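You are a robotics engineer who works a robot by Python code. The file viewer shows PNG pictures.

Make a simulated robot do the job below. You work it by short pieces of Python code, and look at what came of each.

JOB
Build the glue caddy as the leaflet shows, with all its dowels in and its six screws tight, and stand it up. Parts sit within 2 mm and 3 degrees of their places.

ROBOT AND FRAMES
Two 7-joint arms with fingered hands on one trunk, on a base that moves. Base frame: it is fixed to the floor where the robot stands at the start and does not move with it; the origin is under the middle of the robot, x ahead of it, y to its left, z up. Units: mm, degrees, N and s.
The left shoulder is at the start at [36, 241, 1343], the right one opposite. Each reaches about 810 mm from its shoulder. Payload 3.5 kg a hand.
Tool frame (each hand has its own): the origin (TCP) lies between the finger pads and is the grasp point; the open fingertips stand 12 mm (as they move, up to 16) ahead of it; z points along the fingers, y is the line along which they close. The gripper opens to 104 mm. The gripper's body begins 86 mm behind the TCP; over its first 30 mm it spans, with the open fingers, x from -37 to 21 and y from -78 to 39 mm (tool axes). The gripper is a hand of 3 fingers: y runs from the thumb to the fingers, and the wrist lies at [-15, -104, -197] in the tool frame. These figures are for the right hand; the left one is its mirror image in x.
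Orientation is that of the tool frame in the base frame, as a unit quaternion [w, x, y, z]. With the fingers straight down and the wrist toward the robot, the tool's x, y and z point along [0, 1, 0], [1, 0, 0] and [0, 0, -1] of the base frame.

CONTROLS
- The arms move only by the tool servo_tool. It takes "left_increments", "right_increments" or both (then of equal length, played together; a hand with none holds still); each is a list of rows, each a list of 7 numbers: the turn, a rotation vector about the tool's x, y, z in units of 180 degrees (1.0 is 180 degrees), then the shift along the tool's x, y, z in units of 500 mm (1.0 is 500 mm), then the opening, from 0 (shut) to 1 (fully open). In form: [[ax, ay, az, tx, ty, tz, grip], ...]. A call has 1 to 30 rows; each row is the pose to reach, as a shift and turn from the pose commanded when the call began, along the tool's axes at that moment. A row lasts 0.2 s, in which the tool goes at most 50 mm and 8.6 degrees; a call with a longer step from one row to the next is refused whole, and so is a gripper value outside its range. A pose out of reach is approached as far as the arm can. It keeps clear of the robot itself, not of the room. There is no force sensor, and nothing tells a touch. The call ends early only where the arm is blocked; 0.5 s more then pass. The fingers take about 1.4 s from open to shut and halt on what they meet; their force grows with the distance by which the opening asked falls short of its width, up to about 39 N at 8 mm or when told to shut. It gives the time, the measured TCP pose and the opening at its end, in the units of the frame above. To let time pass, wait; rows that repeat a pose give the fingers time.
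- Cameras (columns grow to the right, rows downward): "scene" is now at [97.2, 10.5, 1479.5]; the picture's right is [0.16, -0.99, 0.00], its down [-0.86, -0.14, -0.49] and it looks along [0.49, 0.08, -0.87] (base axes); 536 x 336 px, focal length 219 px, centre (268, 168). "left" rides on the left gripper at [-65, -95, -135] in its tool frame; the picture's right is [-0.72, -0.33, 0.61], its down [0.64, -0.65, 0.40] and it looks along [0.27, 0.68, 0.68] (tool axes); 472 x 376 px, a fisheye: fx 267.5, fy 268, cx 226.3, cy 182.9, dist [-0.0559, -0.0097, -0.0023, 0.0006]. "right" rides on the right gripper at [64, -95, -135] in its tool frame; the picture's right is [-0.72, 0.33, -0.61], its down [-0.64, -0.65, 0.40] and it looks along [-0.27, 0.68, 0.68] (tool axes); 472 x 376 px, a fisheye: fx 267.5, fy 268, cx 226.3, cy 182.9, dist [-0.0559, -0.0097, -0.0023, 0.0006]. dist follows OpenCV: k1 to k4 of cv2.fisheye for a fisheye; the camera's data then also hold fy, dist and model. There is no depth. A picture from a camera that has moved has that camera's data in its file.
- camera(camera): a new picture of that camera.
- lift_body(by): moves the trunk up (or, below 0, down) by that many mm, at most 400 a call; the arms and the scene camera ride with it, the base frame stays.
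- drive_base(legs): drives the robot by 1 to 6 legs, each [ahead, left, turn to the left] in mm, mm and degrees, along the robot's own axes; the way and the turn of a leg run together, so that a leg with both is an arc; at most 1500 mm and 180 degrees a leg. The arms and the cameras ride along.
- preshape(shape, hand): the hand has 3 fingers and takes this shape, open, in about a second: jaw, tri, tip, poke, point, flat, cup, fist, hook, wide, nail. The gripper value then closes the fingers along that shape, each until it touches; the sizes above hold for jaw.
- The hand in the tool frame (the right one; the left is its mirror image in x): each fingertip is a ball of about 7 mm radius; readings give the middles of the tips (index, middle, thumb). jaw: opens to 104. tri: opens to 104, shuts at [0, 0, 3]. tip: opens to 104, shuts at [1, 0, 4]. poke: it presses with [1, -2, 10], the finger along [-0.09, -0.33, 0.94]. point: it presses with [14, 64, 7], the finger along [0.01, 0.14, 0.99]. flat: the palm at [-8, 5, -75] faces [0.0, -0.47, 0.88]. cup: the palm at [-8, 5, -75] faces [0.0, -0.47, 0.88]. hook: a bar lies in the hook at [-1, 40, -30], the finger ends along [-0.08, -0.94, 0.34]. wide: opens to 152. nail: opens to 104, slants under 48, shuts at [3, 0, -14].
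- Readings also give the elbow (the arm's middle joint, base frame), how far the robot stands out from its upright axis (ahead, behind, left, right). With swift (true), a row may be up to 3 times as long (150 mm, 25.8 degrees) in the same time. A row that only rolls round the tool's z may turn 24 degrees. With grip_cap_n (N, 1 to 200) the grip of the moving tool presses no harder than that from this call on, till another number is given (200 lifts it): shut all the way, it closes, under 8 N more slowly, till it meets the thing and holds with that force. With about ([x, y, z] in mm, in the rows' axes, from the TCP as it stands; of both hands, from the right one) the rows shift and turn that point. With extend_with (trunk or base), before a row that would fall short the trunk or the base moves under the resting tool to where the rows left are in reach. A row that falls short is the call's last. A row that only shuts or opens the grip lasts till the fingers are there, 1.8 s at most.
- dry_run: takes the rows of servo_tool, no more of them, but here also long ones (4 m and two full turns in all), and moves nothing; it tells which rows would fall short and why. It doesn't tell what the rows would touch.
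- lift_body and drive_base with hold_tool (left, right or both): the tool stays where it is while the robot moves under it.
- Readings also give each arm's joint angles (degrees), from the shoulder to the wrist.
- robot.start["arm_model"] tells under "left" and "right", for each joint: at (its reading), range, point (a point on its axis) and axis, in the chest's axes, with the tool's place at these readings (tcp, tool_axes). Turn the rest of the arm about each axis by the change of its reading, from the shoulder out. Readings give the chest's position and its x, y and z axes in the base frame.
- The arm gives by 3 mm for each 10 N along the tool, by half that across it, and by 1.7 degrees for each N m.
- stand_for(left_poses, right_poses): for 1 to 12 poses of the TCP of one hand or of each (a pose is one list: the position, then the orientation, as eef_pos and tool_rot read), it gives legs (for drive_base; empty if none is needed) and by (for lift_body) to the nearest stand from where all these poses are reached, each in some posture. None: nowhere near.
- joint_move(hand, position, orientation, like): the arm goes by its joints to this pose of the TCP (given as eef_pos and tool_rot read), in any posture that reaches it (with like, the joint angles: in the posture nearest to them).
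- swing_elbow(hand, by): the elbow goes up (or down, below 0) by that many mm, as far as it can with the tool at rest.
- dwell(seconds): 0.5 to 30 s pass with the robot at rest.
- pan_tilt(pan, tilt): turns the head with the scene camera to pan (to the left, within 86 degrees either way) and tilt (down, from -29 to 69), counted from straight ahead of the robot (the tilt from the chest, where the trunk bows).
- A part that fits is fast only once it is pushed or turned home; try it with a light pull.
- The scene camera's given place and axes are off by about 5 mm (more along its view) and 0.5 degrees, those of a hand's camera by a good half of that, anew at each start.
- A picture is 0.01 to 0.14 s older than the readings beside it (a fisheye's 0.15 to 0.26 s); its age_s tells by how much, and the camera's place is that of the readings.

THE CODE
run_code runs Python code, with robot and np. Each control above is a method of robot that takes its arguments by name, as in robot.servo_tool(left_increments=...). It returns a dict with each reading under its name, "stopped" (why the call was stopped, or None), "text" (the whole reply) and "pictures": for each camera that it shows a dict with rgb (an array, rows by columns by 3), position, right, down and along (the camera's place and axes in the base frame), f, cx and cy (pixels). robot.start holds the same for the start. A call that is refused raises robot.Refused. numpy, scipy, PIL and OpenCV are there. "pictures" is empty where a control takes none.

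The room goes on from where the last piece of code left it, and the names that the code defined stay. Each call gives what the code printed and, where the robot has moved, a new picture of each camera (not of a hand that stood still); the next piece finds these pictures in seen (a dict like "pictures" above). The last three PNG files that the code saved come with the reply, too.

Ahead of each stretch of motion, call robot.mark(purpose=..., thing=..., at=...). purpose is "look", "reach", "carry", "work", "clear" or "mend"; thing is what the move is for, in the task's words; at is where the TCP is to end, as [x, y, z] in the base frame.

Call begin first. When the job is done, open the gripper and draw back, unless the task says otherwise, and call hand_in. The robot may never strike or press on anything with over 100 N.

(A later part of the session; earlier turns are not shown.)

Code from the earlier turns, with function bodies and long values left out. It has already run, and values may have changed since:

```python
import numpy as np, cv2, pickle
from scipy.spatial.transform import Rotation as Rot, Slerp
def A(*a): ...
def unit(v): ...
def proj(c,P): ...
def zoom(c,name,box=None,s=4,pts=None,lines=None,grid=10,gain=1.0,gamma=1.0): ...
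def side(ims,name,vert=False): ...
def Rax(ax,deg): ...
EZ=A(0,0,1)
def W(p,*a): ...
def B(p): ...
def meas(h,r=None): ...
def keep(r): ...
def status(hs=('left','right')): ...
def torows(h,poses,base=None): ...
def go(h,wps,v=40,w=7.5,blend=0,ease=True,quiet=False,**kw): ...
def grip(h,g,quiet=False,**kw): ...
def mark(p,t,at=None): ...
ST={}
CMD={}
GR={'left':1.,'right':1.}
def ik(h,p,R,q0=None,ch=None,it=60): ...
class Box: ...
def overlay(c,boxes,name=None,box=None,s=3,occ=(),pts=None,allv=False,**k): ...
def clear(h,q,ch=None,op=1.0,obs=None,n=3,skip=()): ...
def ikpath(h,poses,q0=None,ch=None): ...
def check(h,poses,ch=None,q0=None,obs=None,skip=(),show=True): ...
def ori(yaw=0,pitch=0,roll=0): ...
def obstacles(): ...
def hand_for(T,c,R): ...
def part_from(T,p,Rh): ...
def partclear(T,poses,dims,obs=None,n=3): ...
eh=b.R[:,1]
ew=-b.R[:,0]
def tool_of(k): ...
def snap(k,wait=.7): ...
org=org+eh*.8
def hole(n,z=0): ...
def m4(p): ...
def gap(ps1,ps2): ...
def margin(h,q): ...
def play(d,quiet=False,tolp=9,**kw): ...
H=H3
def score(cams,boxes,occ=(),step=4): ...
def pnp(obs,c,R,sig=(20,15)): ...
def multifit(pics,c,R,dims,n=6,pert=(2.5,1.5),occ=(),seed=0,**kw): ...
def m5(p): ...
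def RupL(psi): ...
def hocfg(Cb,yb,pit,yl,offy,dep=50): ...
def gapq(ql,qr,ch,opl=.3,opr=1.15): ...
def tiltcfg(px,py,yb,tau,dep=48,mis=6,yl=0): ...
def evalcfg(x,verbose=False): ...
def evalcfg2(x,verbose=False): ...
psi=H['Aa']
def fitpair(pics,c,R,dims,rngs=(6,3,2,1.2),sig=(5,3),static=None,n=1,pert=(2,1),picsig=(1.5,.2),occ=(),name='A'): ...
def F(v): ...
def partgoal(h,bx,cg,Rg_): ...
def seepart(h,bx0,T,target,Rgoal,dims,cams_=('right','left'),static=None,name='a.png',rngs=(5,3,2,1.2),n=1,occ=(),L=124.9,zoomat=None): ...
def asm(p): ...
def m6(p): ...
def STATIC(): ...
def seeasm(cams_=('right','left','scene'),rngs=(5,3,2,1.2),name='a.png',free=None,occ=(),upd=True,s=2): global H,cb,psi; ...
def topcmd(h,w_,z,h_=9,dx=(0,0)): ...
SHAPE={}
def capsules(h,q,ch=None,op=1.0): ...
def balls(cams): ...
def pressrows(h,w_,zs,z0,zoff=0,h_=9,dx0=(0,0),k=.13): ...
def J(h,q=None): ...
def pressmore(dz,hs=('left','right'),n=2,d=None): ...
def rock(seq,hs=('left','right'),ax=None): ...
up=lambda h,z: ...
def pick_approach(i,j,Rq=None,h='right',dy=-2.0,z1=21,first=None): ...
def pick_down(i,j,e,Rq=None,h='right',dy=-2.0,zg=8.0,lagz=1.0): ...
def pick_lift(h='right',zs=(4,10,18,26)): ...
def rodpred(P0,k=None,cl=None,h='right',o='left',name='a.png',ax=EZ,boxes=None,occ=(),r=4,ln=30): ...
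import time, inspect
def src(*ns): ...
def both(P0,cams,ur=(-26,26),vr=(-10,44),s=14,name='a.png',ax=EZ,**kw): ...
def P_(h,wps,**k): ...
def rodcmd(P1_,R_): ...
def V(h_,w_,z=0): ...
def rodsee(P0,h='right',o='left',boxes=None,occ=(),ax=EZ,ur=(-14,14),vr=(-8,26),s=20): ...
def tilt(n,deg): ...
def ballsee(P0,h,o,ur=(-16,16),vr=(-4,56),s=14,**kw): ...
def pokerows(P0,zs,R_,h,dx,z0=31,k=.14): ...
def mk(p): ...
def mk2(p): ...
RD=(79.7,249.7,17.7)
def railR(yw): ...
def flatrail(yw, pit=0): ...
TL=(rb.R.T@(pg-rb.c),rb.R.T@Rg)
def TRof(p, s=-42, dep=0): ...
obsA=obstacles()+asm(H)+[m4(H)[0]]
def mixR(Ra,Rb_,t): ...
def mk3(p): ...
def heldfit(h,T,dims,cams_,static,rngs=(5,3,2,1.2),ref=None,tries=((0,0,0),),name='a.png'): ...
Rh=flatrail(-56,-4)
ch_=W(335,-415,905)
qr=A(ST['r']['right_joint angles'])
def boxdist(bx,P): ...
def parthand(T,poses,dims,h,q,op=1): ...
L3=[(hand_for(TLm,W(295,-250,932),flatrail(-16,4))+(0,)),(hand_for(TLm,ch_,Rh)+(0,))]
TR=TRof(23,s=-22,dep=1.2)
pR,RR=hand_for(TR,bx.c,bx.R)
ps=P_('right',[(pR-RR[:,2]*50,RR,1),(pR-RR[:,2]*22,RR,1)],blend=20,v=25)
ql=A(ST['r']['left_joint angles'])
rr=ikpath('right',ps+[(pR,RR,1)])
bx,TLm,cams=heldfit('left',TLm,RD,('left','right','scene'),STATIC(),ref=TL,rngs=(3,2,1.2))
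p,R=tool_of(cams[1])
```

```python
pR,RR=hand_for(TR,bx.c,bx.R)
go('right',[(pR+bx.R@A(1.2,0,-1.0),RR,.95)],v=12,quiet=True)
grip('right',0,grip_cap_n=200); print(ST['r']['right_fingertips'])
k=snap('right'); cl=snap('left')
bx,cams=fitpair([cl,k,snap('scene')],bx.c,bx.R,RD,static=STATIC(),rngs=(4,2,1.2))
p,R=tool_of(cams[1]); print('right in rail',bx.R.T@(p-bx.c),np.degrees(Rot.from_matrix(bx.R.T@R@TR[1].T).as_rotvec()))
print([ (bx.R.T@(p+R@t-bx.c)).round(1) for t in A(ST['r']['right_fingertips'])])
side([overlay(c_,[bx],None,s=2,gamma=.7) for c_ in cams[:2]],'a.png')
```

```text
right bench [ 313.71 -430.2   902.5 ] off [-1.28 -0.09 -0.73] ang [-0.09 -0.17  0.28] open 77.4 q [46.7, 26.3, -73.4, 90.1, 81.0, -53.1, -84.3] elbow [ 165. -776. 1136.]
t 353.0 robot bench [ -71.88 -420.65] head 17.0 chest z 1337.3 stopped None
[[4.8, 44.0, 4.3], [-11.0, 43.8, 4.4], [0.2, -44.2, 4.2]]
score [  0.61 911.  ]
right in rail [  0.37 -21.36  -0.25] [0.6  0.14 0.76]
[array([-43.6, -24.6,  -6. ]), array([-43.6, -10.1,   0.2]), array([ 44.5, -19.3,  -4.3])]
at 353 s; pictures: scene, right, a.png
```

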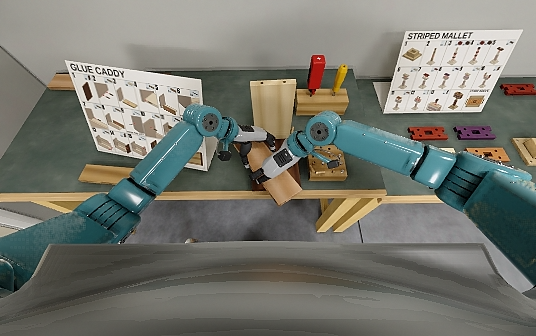

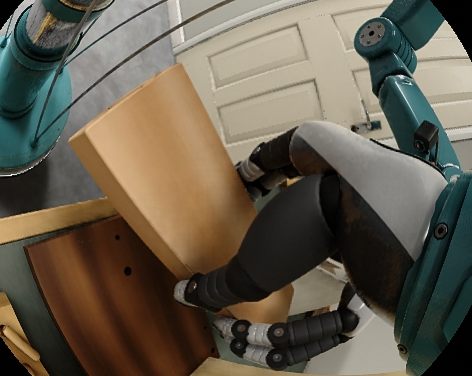

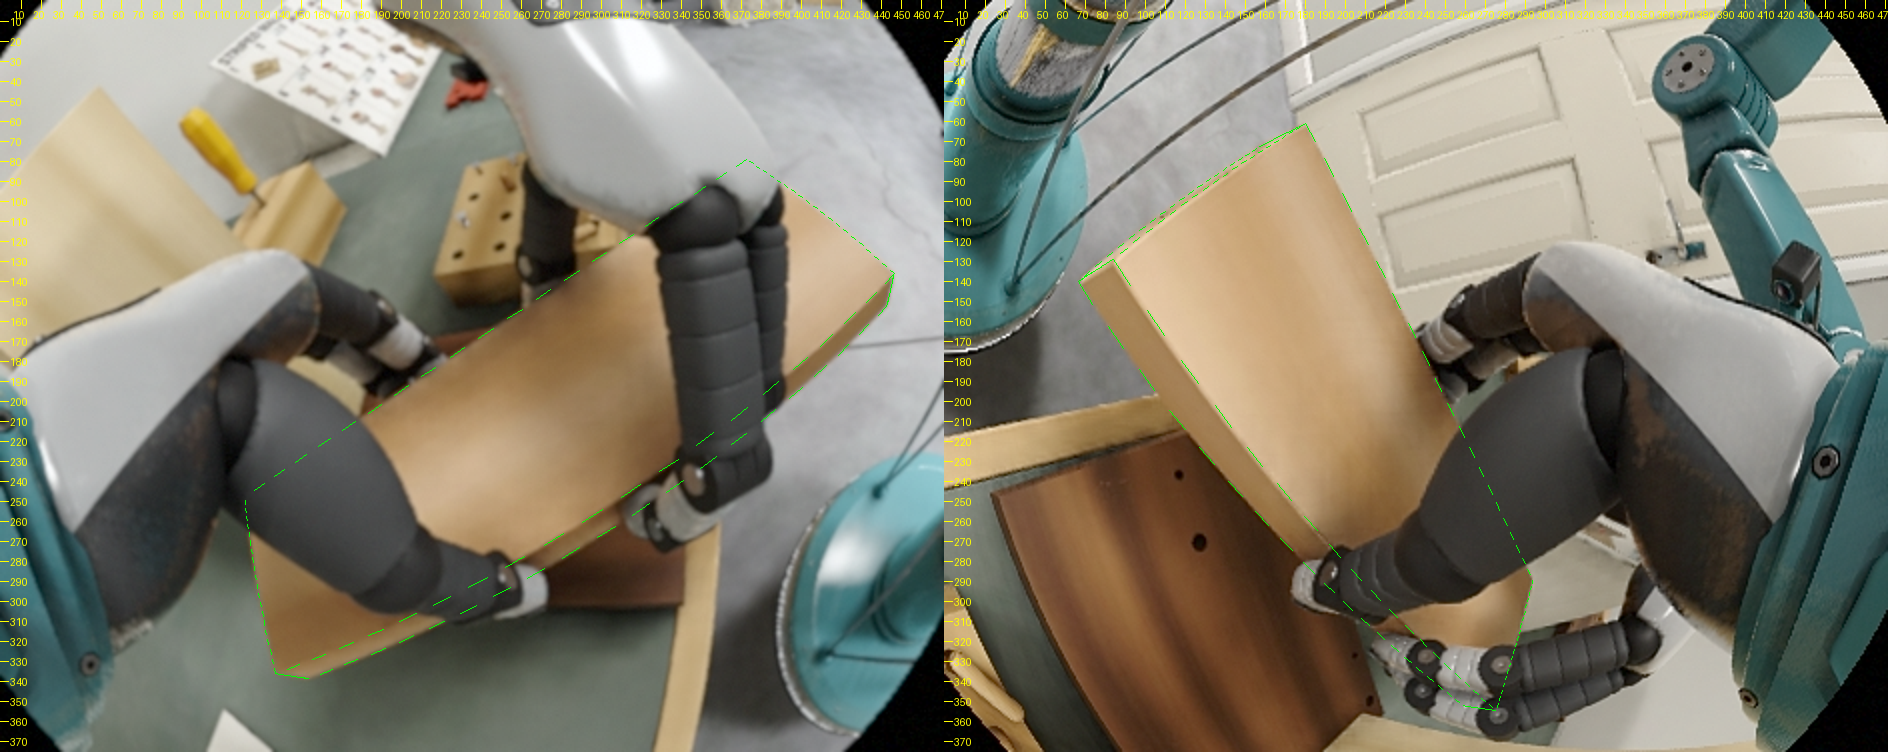

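```python
CAMP={'left':A(-65,-95,-135),'right':A(64,-95,-135)}
CAMA={'left':A([[-.72,-.33,.61],[.64,-.65,.40],[.27,.68,.68]]),'right':A([[-.72,.33,-.61],[-.64,-.65,.40],[-.27,.68,.68]])}
def campix(h,p,R,P):
    v=CAMA[h]@(R.T@(P-p)-CAMP[h]); th=np.arctan2(np.hypot(v[0],v[1]),v[2]); r=267.5*th*(1-.0559*th**2); return A(226.3,182.9)+r*v[:2]/np.hypot(v[0],v[1])
def pixok(h,uv):
    u,v=uv
    if h=='left': return max(0,255-u)+max(0,u-400)+max(0,70-v)+max(0,v-(175 if u<290 else 300))*.5
    return max(0,u-185)+max(0,70-u)+max(0,70-v)+max(0,v-290)
def watch(h,pts,vdir,obs,shape='poke',dist=200,n=3000,seed=0,mn=18,other=None,near=None,wn=.05,ch=None):
    from scipy.optimize import minimize
    SHAPE[h]=shape; c=np.mean(pts,0); vdir=unit(vdir); q0=A(ST['r'][h+'_joint angles']); rs=np.random.RandomState(seed); res=[]
    def mkp(x):
        R=ori(x[3])@Rax((0,1,0),x[4])@Rax((1,0,0),x[5]); return c+x[:3]-R@CAMP[h],R
    def cheap(x):
        p,R=mkp(x); d=np.linalg.norm(x[:3])
        return sum(pixok(h,campix(h,p,R,P)) for P in pts)+np.degrees(np.arccos(np.clip(x[:3]@vdir/d,-1,1)))*1.0+abs(d-dist)*.25+(0 if near is None else wn*np.linalg.norm(p-near[0])+.15*np.degrees(Rot.from_matrix(R@near[1].T).magnitude()))
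    X=np.c_[(vdir+rs.randn(n*6,3)*.22)*dist*rs.uniform(.9,1.3,(n*6,1)),rs.uniform(-130,130,n*6),rs.uniform(-60,60,n*6),rs.uniform(-45,45,n*6)]
    cs_=A([cheap(x) for x in X]); 
    for i in np.argsort(cs_)[:160]:
        p,R=mkp(X[i]); q,ep,ea=ik(h,p,R,q0=q0,ch=ch)[:3]
        if ep>1 or margin(h,q)<12: continue
        cl_=clear(h,q,ch,1,obs,n=4)[0]
        if cl_[0]<mn: continue
        if other is not None:
            g=(gapq(q,other,ch,0,.8) if h=='left' else gapq(other,q,ch,.8,0))[0]
            if g[0]<mn: continue
        res.append((round(cs_[i],1),p,R,X[i].round(0),round(margin(h,q)),cl_))
        if len(res)>=5: break
    SHAPE[h]=None
    for r in res: print(r[0],'tcp',F(r[1]-org).round(0),'cam',F(r[3][:3]).round(0),r[3][3:],r[4],r[5])
    return res
cfin=org+eh*40+ew*-71+EZ*125; Rfin=railR(psi+90)
railbox=Box('rail',cfin+EZ*25,Rfin,RD)
obsA=obstacles()+asm(H)+[m4(H)[0]]
t0=time.time()
res=watch('left',[hole('rR',10),hole('sR',10)+eh*22],V(.5,.75,.42),obsA+[railbox],dist=200,n=1200)
print(time.time()-t0)
```

```text
17.6 tcp [ 60. -12.  84.] cam [132. 187.  73.] [-70.  36. -39.] 32 (20, 'fing', 'rail')
19.7 tcp [ 54.   4. 126.] cam [128. 203. 122.] [-84.  53. -19.] 47 (27, 'fing', 'rail')
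21.0 tcp [118. -96.  84.] cam [125. 143.  79.] [-115.   57.  -13.] 29 (33, 'thumb', 'rail')
22.4 tcp [ 94. -25. 101.] cam [ 99. 215.  96.] [-107.   50.  -23.] 32 (38, 'fing', 'rail')
23.1 tcp [ 43.  -6. 121.] cam [ 85. 213.  82.] [-78.  51. -43.] 22 (22, 'thumb', 'bottom')
2.906006336212158
at 353 s; pictures: none, as the robot has not moved
```

```python
pw,Rw=res[0][1],res[0][2]
p0,R0=CMD['left']
mark('clear','rail',p0-R0[:,2]*60)
grip('left',.98,quiet=True)
go('left',[(p0-R0[:,2]*32,R0,.98),(p0-R0[:,2]*55+V(10,45,5),R0,.98)],blend=15,quiet=True)
keep(robot.preshape(shape='poke',hand='left')); GR['left']=1.
bx,TRm,cams=heldfit('right',TR,RD,('right','left','scene'),STATIC(),tries=((0,0,0),(-4,0,0),(4,0,0)))
R3=[hand_for(TRm,W(345,-490,985),mixR(bx.R,Rfin,.5))+(0,),hand_for(TRm,cfin+V(22,-16,50),Rfin)+(0,),hand_for(TRm,cfin+V(0,-4,30),Rfin)+(0,)]
psr=P_('right',R3,blend=30,v=30,w=7); check('right',[(a,b,.8) for a,b,_ in psr],obs=obsA); print(partclear(TRm,psr,RD,obsA),len(psr))
print([ (round(min(F(part_from(TRm,a,b)[0]+part_from(TRm,a,b)[1]@A(sx*40,125,sz*9)-org)[2] for sx in (-1,1) for sz in (-1,1)))) for a,b,_ in psr])
print([r[0].round(0) for r in ikpath('right',psr)][-1]); print(robot.dry_run(right_increments=torows('right',psr))['text'][:300])
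```

```text
score [  0.58 938.  ]
score [  0.63 938.  ]
score [  0.48 906.  ]
hand in part [  1.35 -23.34  -0.85] rot [ 3.73 -0.07  0.24] open 75.7
right ik err 0.2 0.0 q end [ 42.  37. -59.  77. 117. -21.   3.] elbow [ 135. -829. 1148.] [(15, 'fing', 'bottom'), (59, 'thumb', 'bottom'), (66, 'palm', 'bottom'), (84, 'fing', 'red')]
[(4, 'bottom'), (14, 'block'), (30, 'side')] 23
[64, 64, 63, 62, 62, 61, 60, 59, 59, 60, 57, 53, 48, 44, 42, 40, 40, 41, 43, 46, 43, 35, 30]
[ 42.  37. -59.  77. 117. -21.   3.]
every row is in reach
right fingertips at the last pose, as now bent (base frame): [[640.0, -330.0, 1000.0], [643.0, -338.0, 985.0], [559.0, -364.0, 995.0]]
at 358 s; pictures: scene, left, a.png
```

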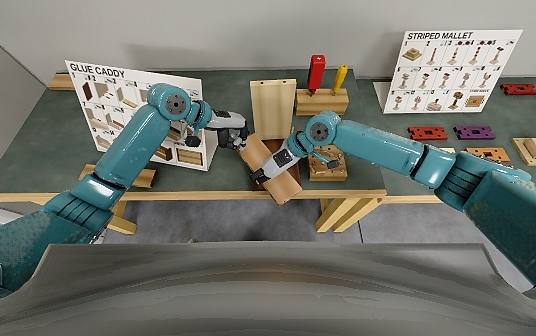

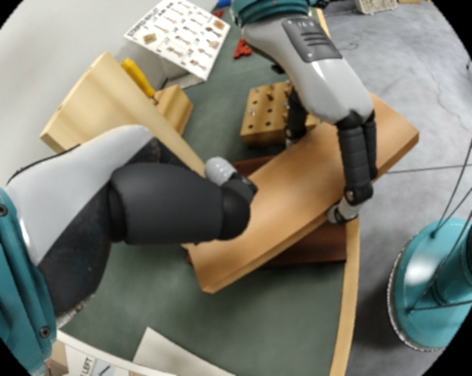

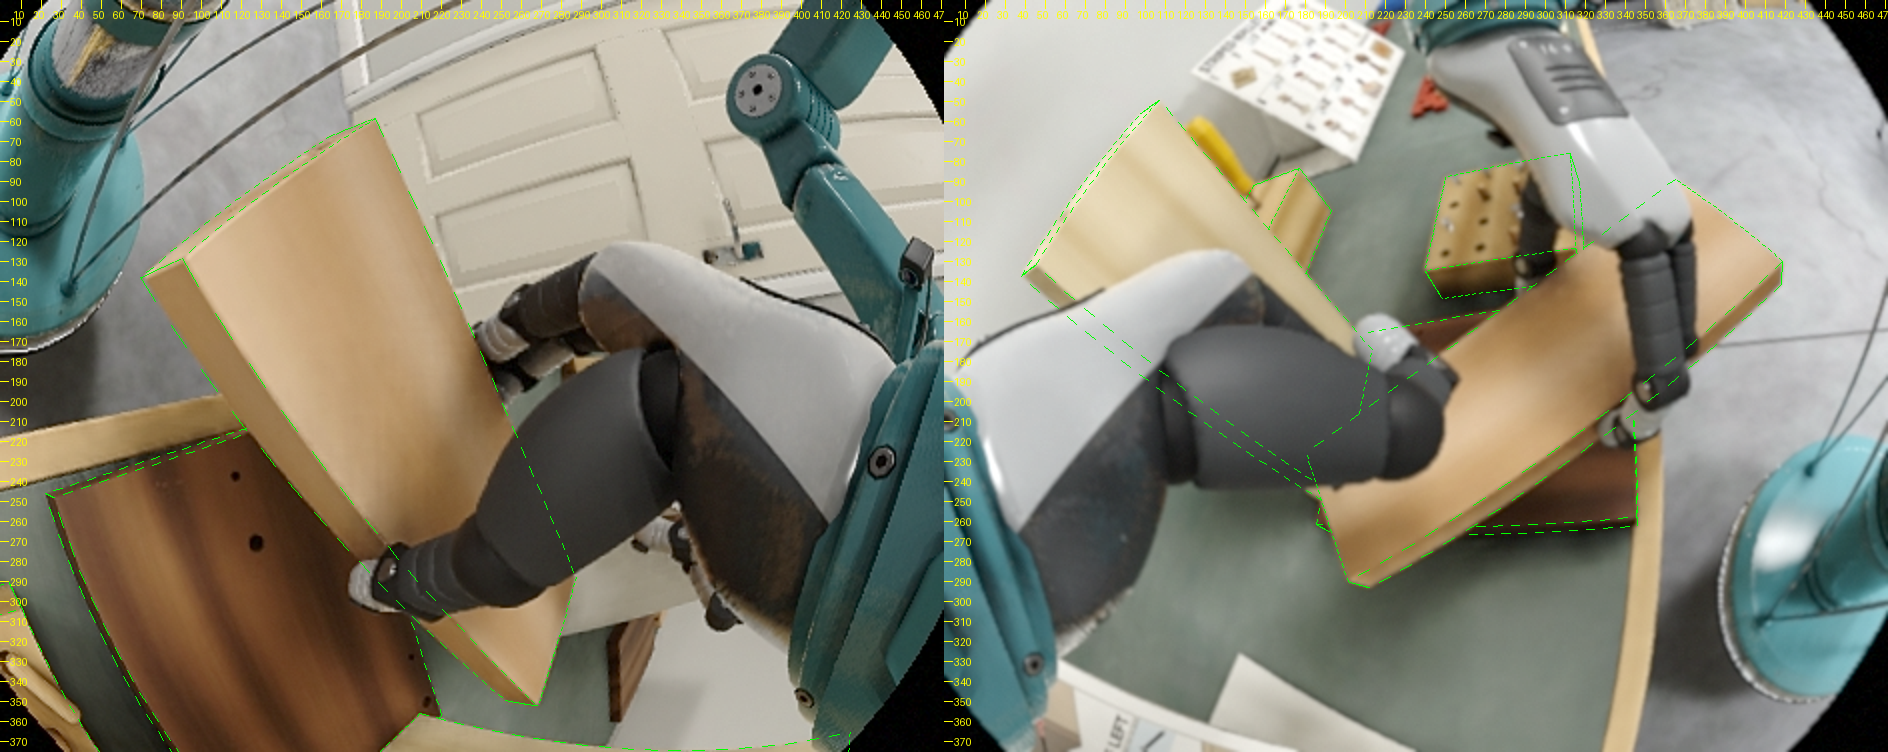

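```python
R3[-1]=hand_for(TRm,cfin+V(0,-6,30),Rfin)+(0,)
psr=P_('right',R3,blend=30,v=30,w=7)
pw2=pw+V(6,14,0)
psl=P_('left',[(pw2,Rw,1)],v=18,w=6); print(len(psl),len(psr))
psl=[(*CMD['left'],1.)]*(len(psr)-len(psl))+psl
check('left',psl,obs=obsA); print(gap(psl,psr))
rl=ikpath('left',psl); print(min(parthand(TRm,[psr[i]],RD,'left',rl[i][0],1)+(i,) for i in range(len(psr))))
t=robot.dry_run(left_increments=torows('left',psl))['text'][:50]; print(t)
assert 'every row' in t
mark('carry','rail',hand_for(TRm,cfin,Rfin)[0])
play({'left':psl,'right':psr},quiet=True)
bx,TRm,cams=heldfit('right',TRm,RD,('right','left','scene'),STATIC(),ref=TR,tries=((0,0,0),(2,0,0),(4,0,0)))
def rep(bx,tgt,Rgoal,hy=-20):
    lo=bx.c+bx.R@A(hy,124.85,0); e=np.degrees(Rot.from_matrix(bx.R@Rgoal.T).as_rotvec()); print('hole - dowel foot (h,w,z)',F(lo-tgt),'turn (h,w,z)',F(e)); return lo
lo=rep(bx,hole('rR'),Rfin); status()
```

```text
13 23
left ik err 0.1 0.0 q end [  21.    8.  -31.   66.  102.  -36. -129.] elbow [  87. -156. 1060.] [(45, 'thumb', 'bottom'), (49, 'fing', 'bottom'), (59, 'palm', 'bottom'), (64, 'wrist', 'leaf')]
(60, 4, 'fing', 'fing')
(41, 0, 'fing', 22)
every row is in reach
left fingertips at the last 
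score [  0.74 882.  ]
score [  0.74 882.  ]
score [  0.74 882.  ]
hand in part [  0.3  -21.29   1.57] rot [ 3.14  1.37 -0.23] open 75.5
hole - dowel foot (h,w,z) [ 0.83 -5.16 31.86] turn (h,w,z) [ 0.84 -0.58  1.67]
left bench [ 440.39 -443.28  901.5 ] off [-0.08 -1.56 -1.15] ang [-0.2   0.04  0.04] open 0.0 q [21.1, 7.9, -30.1, 66.6, 101.8, -36.7, -129.0] elbow [  88. -156. 1058.]
right bench [ 467.4  -518.29  996.1 ] off [-1.24 -0.11 -0.54] ang [-0.25 -0.17  0.22] open 75.5 q [42.9, 38.0, -61.2, 77.4, 119.6, -20.4, 1.7] elbow [ 136. -835. 1153.]
t 362.8 robot bench [ -71.88 -420.65] head 17.0 chest z 1337.5 stopped None
at 363 s; pictures: scene, right, left, a.png
```

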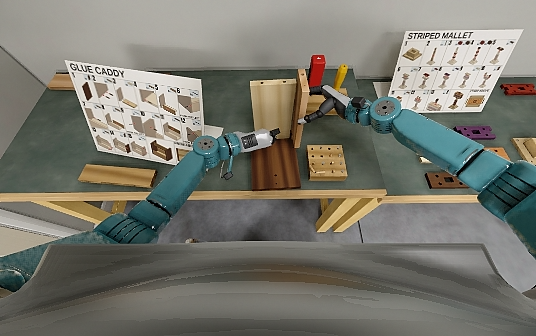

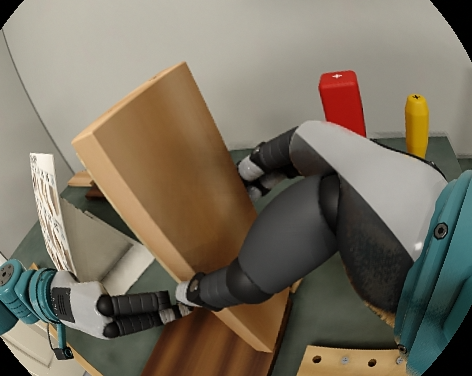

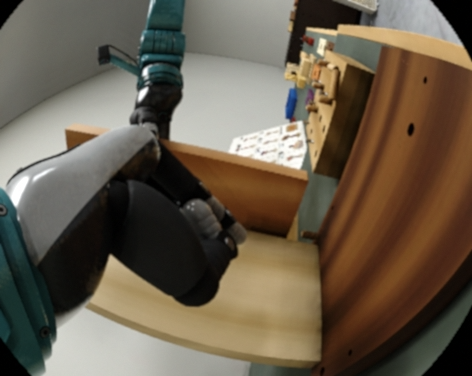

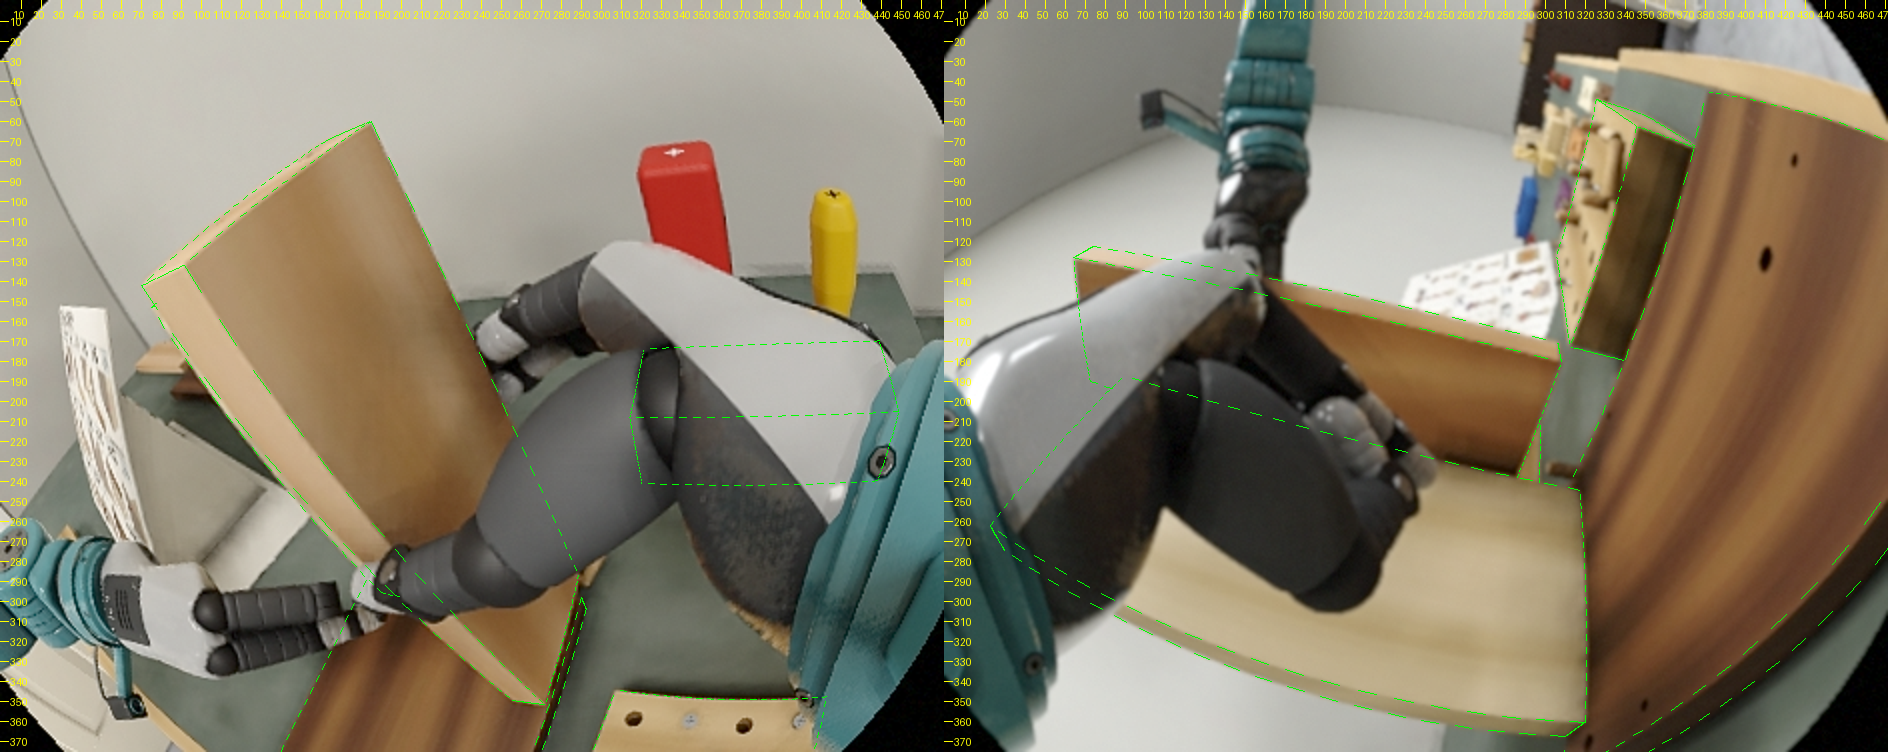

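```python
def goalfor(h,bx,tgt,Rgoal,hy=-20):
    lo=bx.c+bx.R@A(hy,124.85,0); Q=Rgoal@bx.R.T; p0,R0=CMD[h]; return tgt+Q@(p0-lo),Q@R0
pg_,Rg_=goalfor('right',bx,hole('rR',21.5)+V(0,-.6),Rfin)
go('right',[(pg_,Rg_,0)],v=5,quiet=True)
bx,TRm,cams=heldfit('right',TRm,RD,('right','left','scene'),STATIC(),ref=TR,rngs=(3,2,1.2),name=None)
lo=rep(bx,hole('rR'),Rfin)
def lowview(cams,bx,P0,hw=60,name='a.png',static=None):
    ims=[]
    for c_ in cams:
        if c_['name']=='scene': continue
        uv=proj(c_,P0); w_=hw*c_['f']/np.linalg.norm(P0-c_['position'])
        ims.append(overlay(c_,[bx]+(static or STATIC()),None,box=(uv[0]-w_,uv[1]-w_,uv[0]+w_,uv[1]+w_),s=420/w_,gamma=.6))
    side(ims,name)
lowview(cams,bx,hole('rR',15)+eh*25)
```

```text
score [  0.73 859.  ]
hand in part [  1.75 -22.11   0.94] rot [3.08 0.86 0.3 ] open 75.5
hole - dowel foot (h,w,z) [-0.27 -2.2  20.45] turn (h,w,z) [ 0.07  0.8  -0.65]
at 364 s; pictures: scene, right, a.png
```

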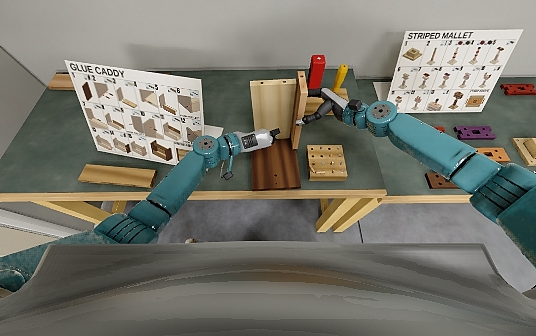

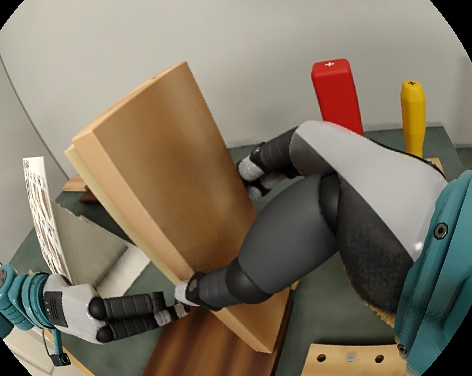

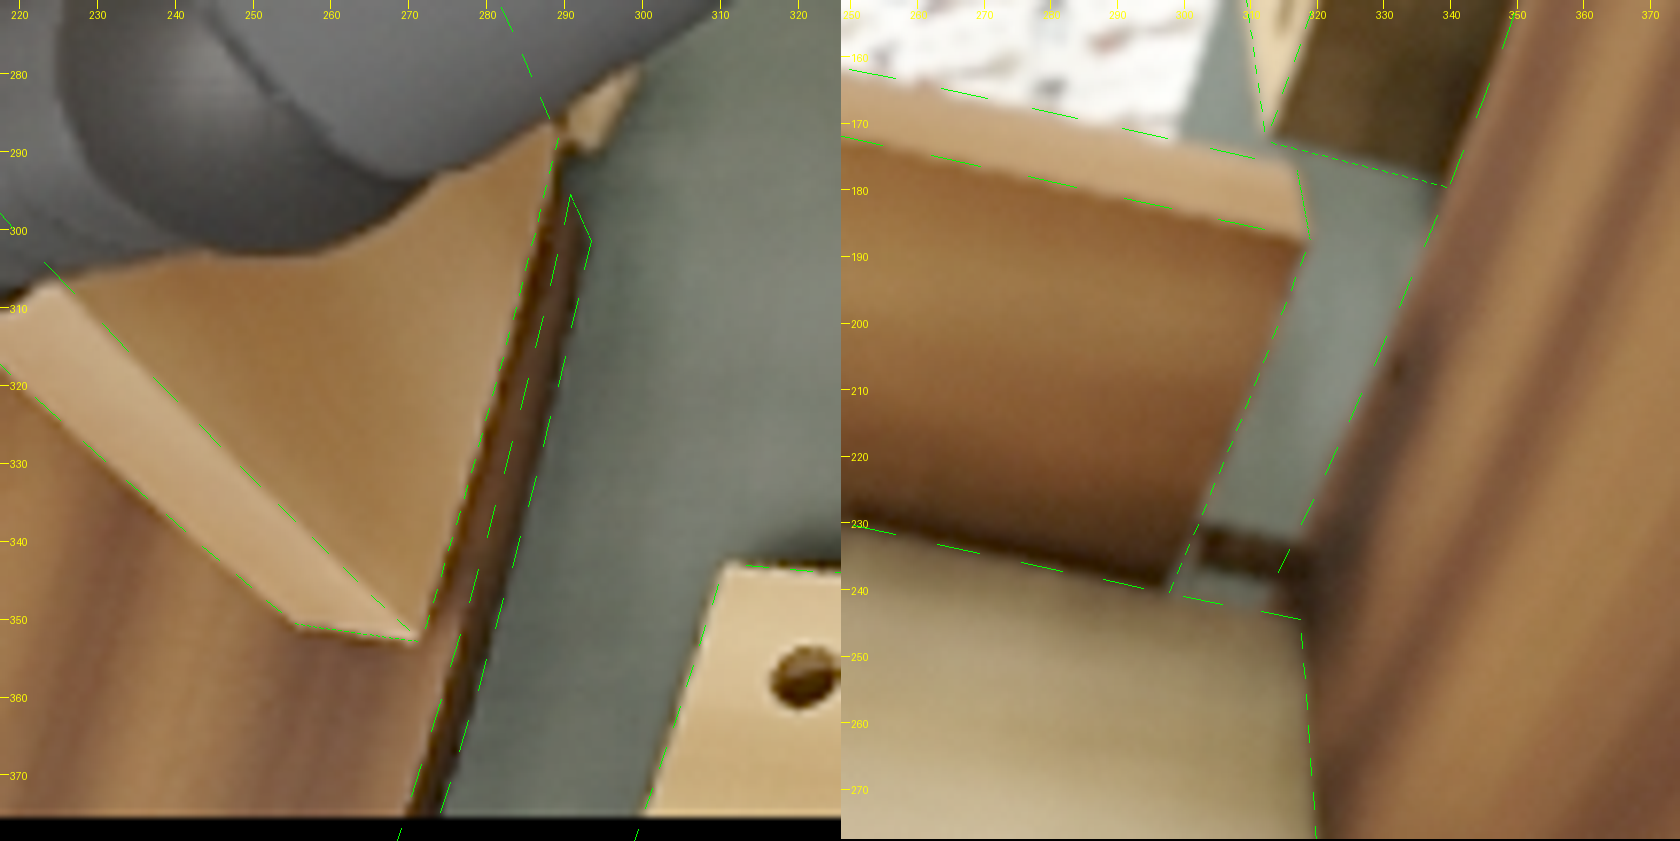

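```python
Rt=tilt(V(0,-1),.7)@mixR(bx.R,Rfin,.6)
pg_,Rg_=goalfor('right',bx,hole('rR',19.6)+V(0,.8),Rt)
go('right',[(pg_,Rg_,0)],v=2.5,quiet=True)
bx,TRm,cams=heldfit('right',TRm,RD,('right','left','scene'),STATIC(),ref=TR,rngs=(3,2,1.2),name=None)
lo=rep(bx,hole('rR'),Rfin)
bl,cl_=fitpair([snap('left')],bx.c,bx.R,RD,rngs=(2,1.2),sig=(2,1.5)); rep(bl,hole('rR'),Rfin)
lowview(cams,bx,hole('rR',15)+eh*25)
side([overlay(c_,[bx]+STATIC(),None,s=2,gamma=.7) for c_ in cams[:2]],'b.png')
```

```text
score [  0.72 860.  ]
hand in part [  0.27 -20.64   0.49] rot [2.53 0.76 0.54] open 75.4
hole - dowel foot (h,w,z) [ 0.75 -1.42 20.05] turn (h,w,z) [-0.14  0.46 -0.35]
score [  0.67 352.  ]
hole - dowel foot (h,w,z) [-0.23 -2.5  19.91] turn (h,w,z) [ 0.28  0.36 -0.  ]
at 365 s; pictures: scene, a.png, b.png
```

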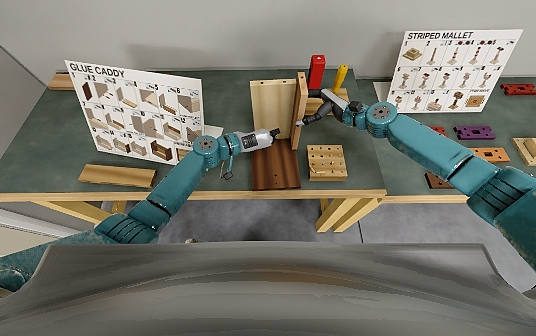

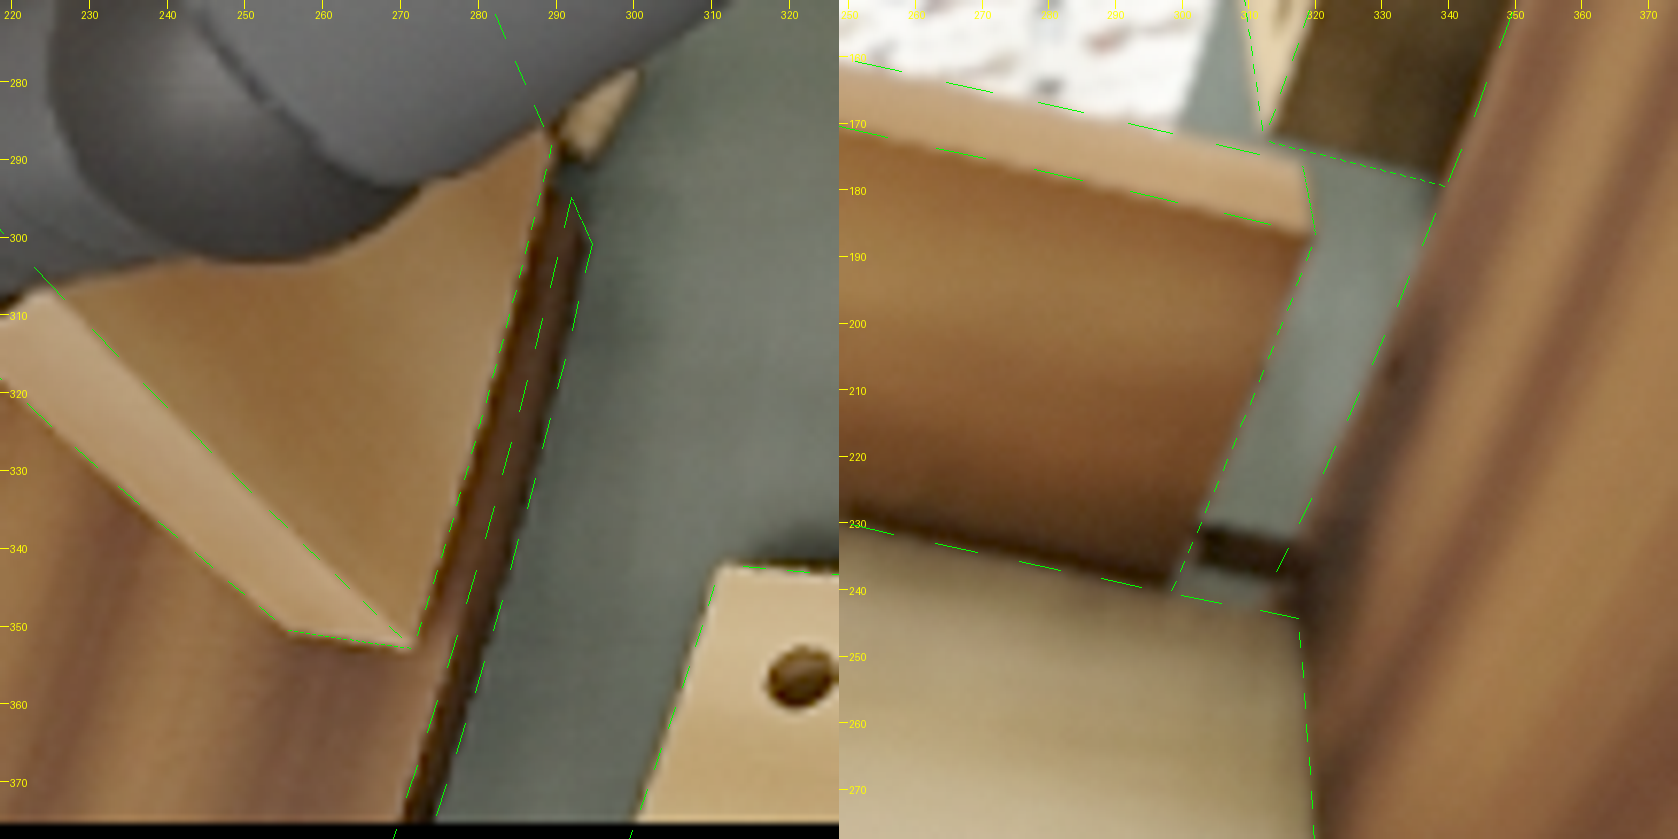

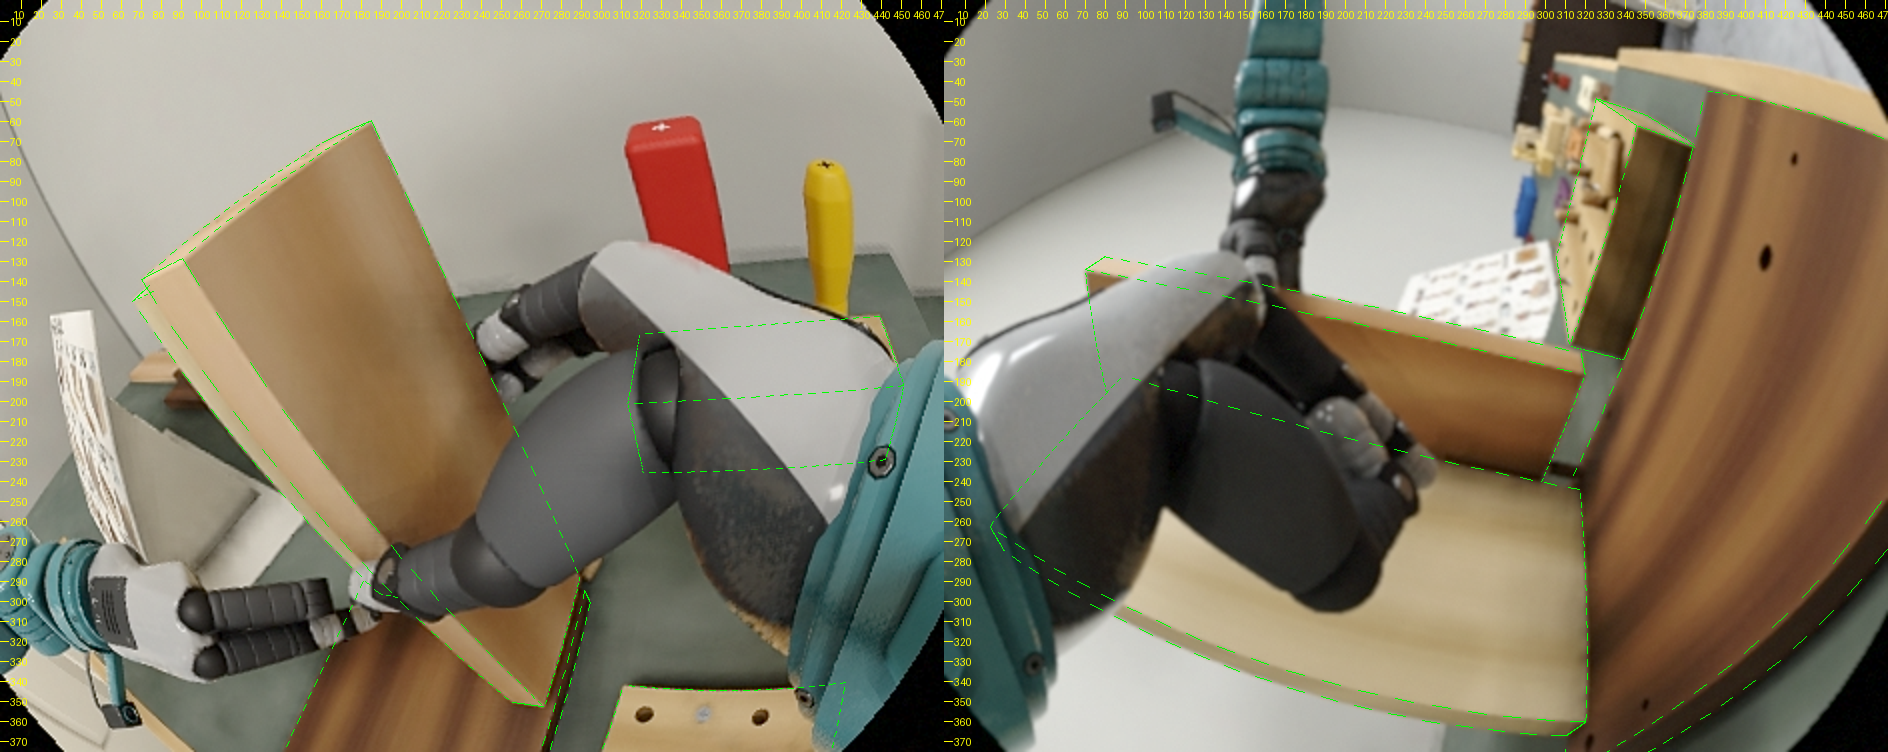

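```python
kprev,clprev=cams[0],cams[1]
p0,R0=CMD['right']; Q=tilt(V(0,-1),.3)
go('right',[(p0+V(-.2,1.7,0),Q@R0,0)],v=2,quiet=True)
bx,TRm,cams=heldfit('right',TRm,RD,('right','left','scene'),STATIC(),ref=TR,rngs=(3,2,1.2),name=None)
lo=rep(bx,hole('rR'),Rfin)
bl,cl_=fitpair([snap('left')],bx.c,bx.R,RD,rngs=(2,1.2),sig=(2,1.5)); rep(bl,hole('rR'),Rfin)
lowview(cams,bx,hole('rR',15)+eh*25)
cs=snap('scene'); uv=proj(cams[2],hole('rR',250))
side([zoom(cams[2],None,(uv[0]-22,uv[1]-18,uv[0]+22,uv[1]+26),16,gamma=.8),overlay(cams[2],[bx]+STATIC(),None,box=(uv[0]-22,uv[1]-18,uv[0]+22,uv[1]+26),s=16)],'b.png')
```

```text
score [  0.71 861.  ]
hand in part [  0.25 -20.46   1.03] rot [2.3  0.72 0.21] open 75.4
hole - dowel foot (h,w,z) [ 0.24 -0.1  20.  ] turn (h,w,z) [-0.34  0.28 -0.13]
score [  0.69 354.  ]
hole - dowel foot (h,w,z) [-0.43 -0.85 19.89] turn (h,w,z) [-0.16  0.14  0.06]
at 365 s; pictures: scene, a.png, b.png
```

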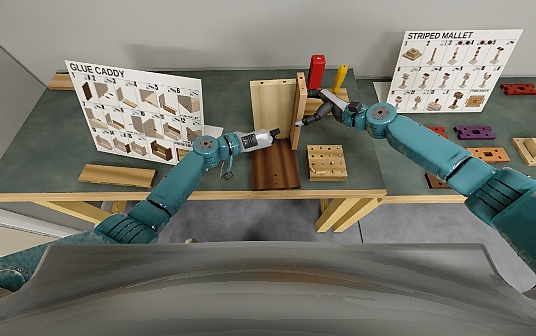

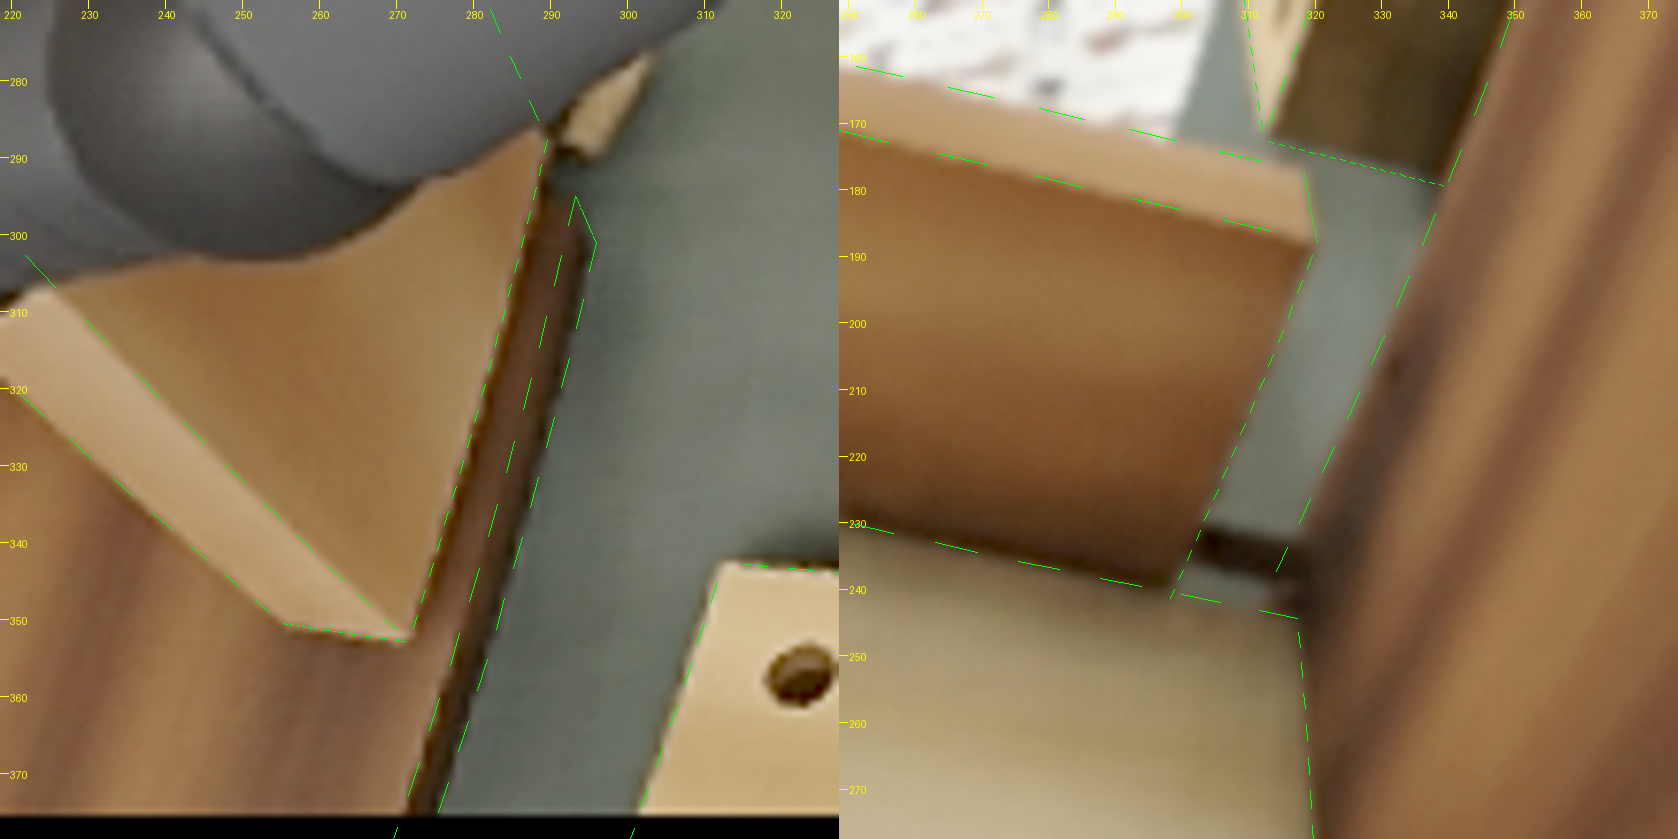

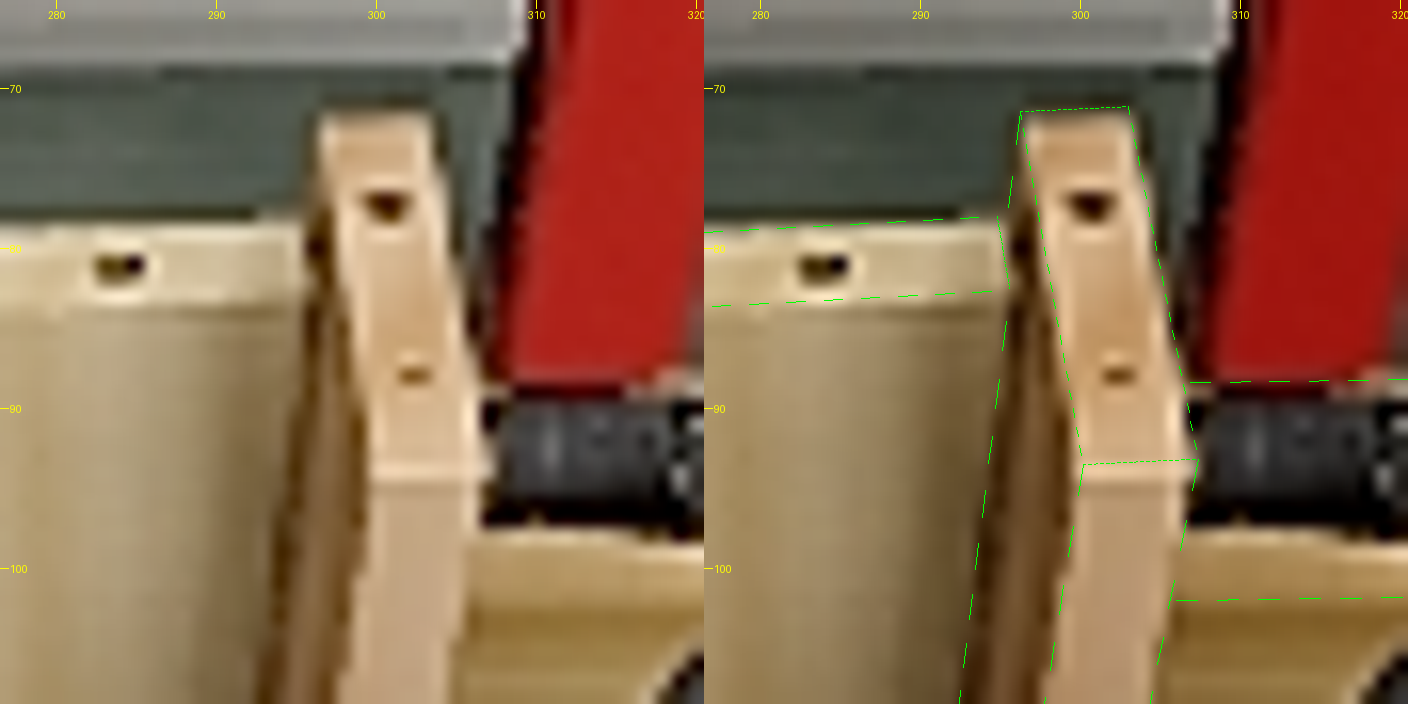

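```python
p0,R0=CMD['right']
go('right',[(p0+V(0,.3,-9),R0,0)],v=3,quiet=True)
bx,TRm,cams=heldfit('right',TRm,RD,('right','left','scene'),STATIC(),ref=TR,rngs=(4,2,1.2),name=None)
lo=rep(bx,hole('rR'),Rfin)
bl,cl_=fitpair([snap('left')],bx.c,bx.R,RD,rngs=(2,1.2),sig=(2,1.5)); rep(bl,hole('rR'),Rfin)
lowview(cams,bx,hole('rR',15)+eh*25); print('lag',F(meas('right')[0]-CMD['right'][0]),np.degrees(Rot.from_matrix(CMD['right'][1].T@meas('right')[1]).as_rotvec()))
```

```text
score [  0.71 861.  ]
hand in part [ -0.05 -20.78   1.43] rot [1.75 0.5  0.76] open 75.1
hole - dowel foot (h,w,z) [ 0.04  0.44 14.31] turn (h,w,z) [ 0.08  0.48 -0.46]
score [  0.66 351.  ]
hole - dowel foot (h,w,z) [-0.73 -0.26 14.26] turn (h,w,z) [ 0.36  0.38 -0.19]
lag [-1.58 -1.41  1.96] [ 0.15  0.   -0.27]
at 367 s; pictures: scene, right, a.png
```

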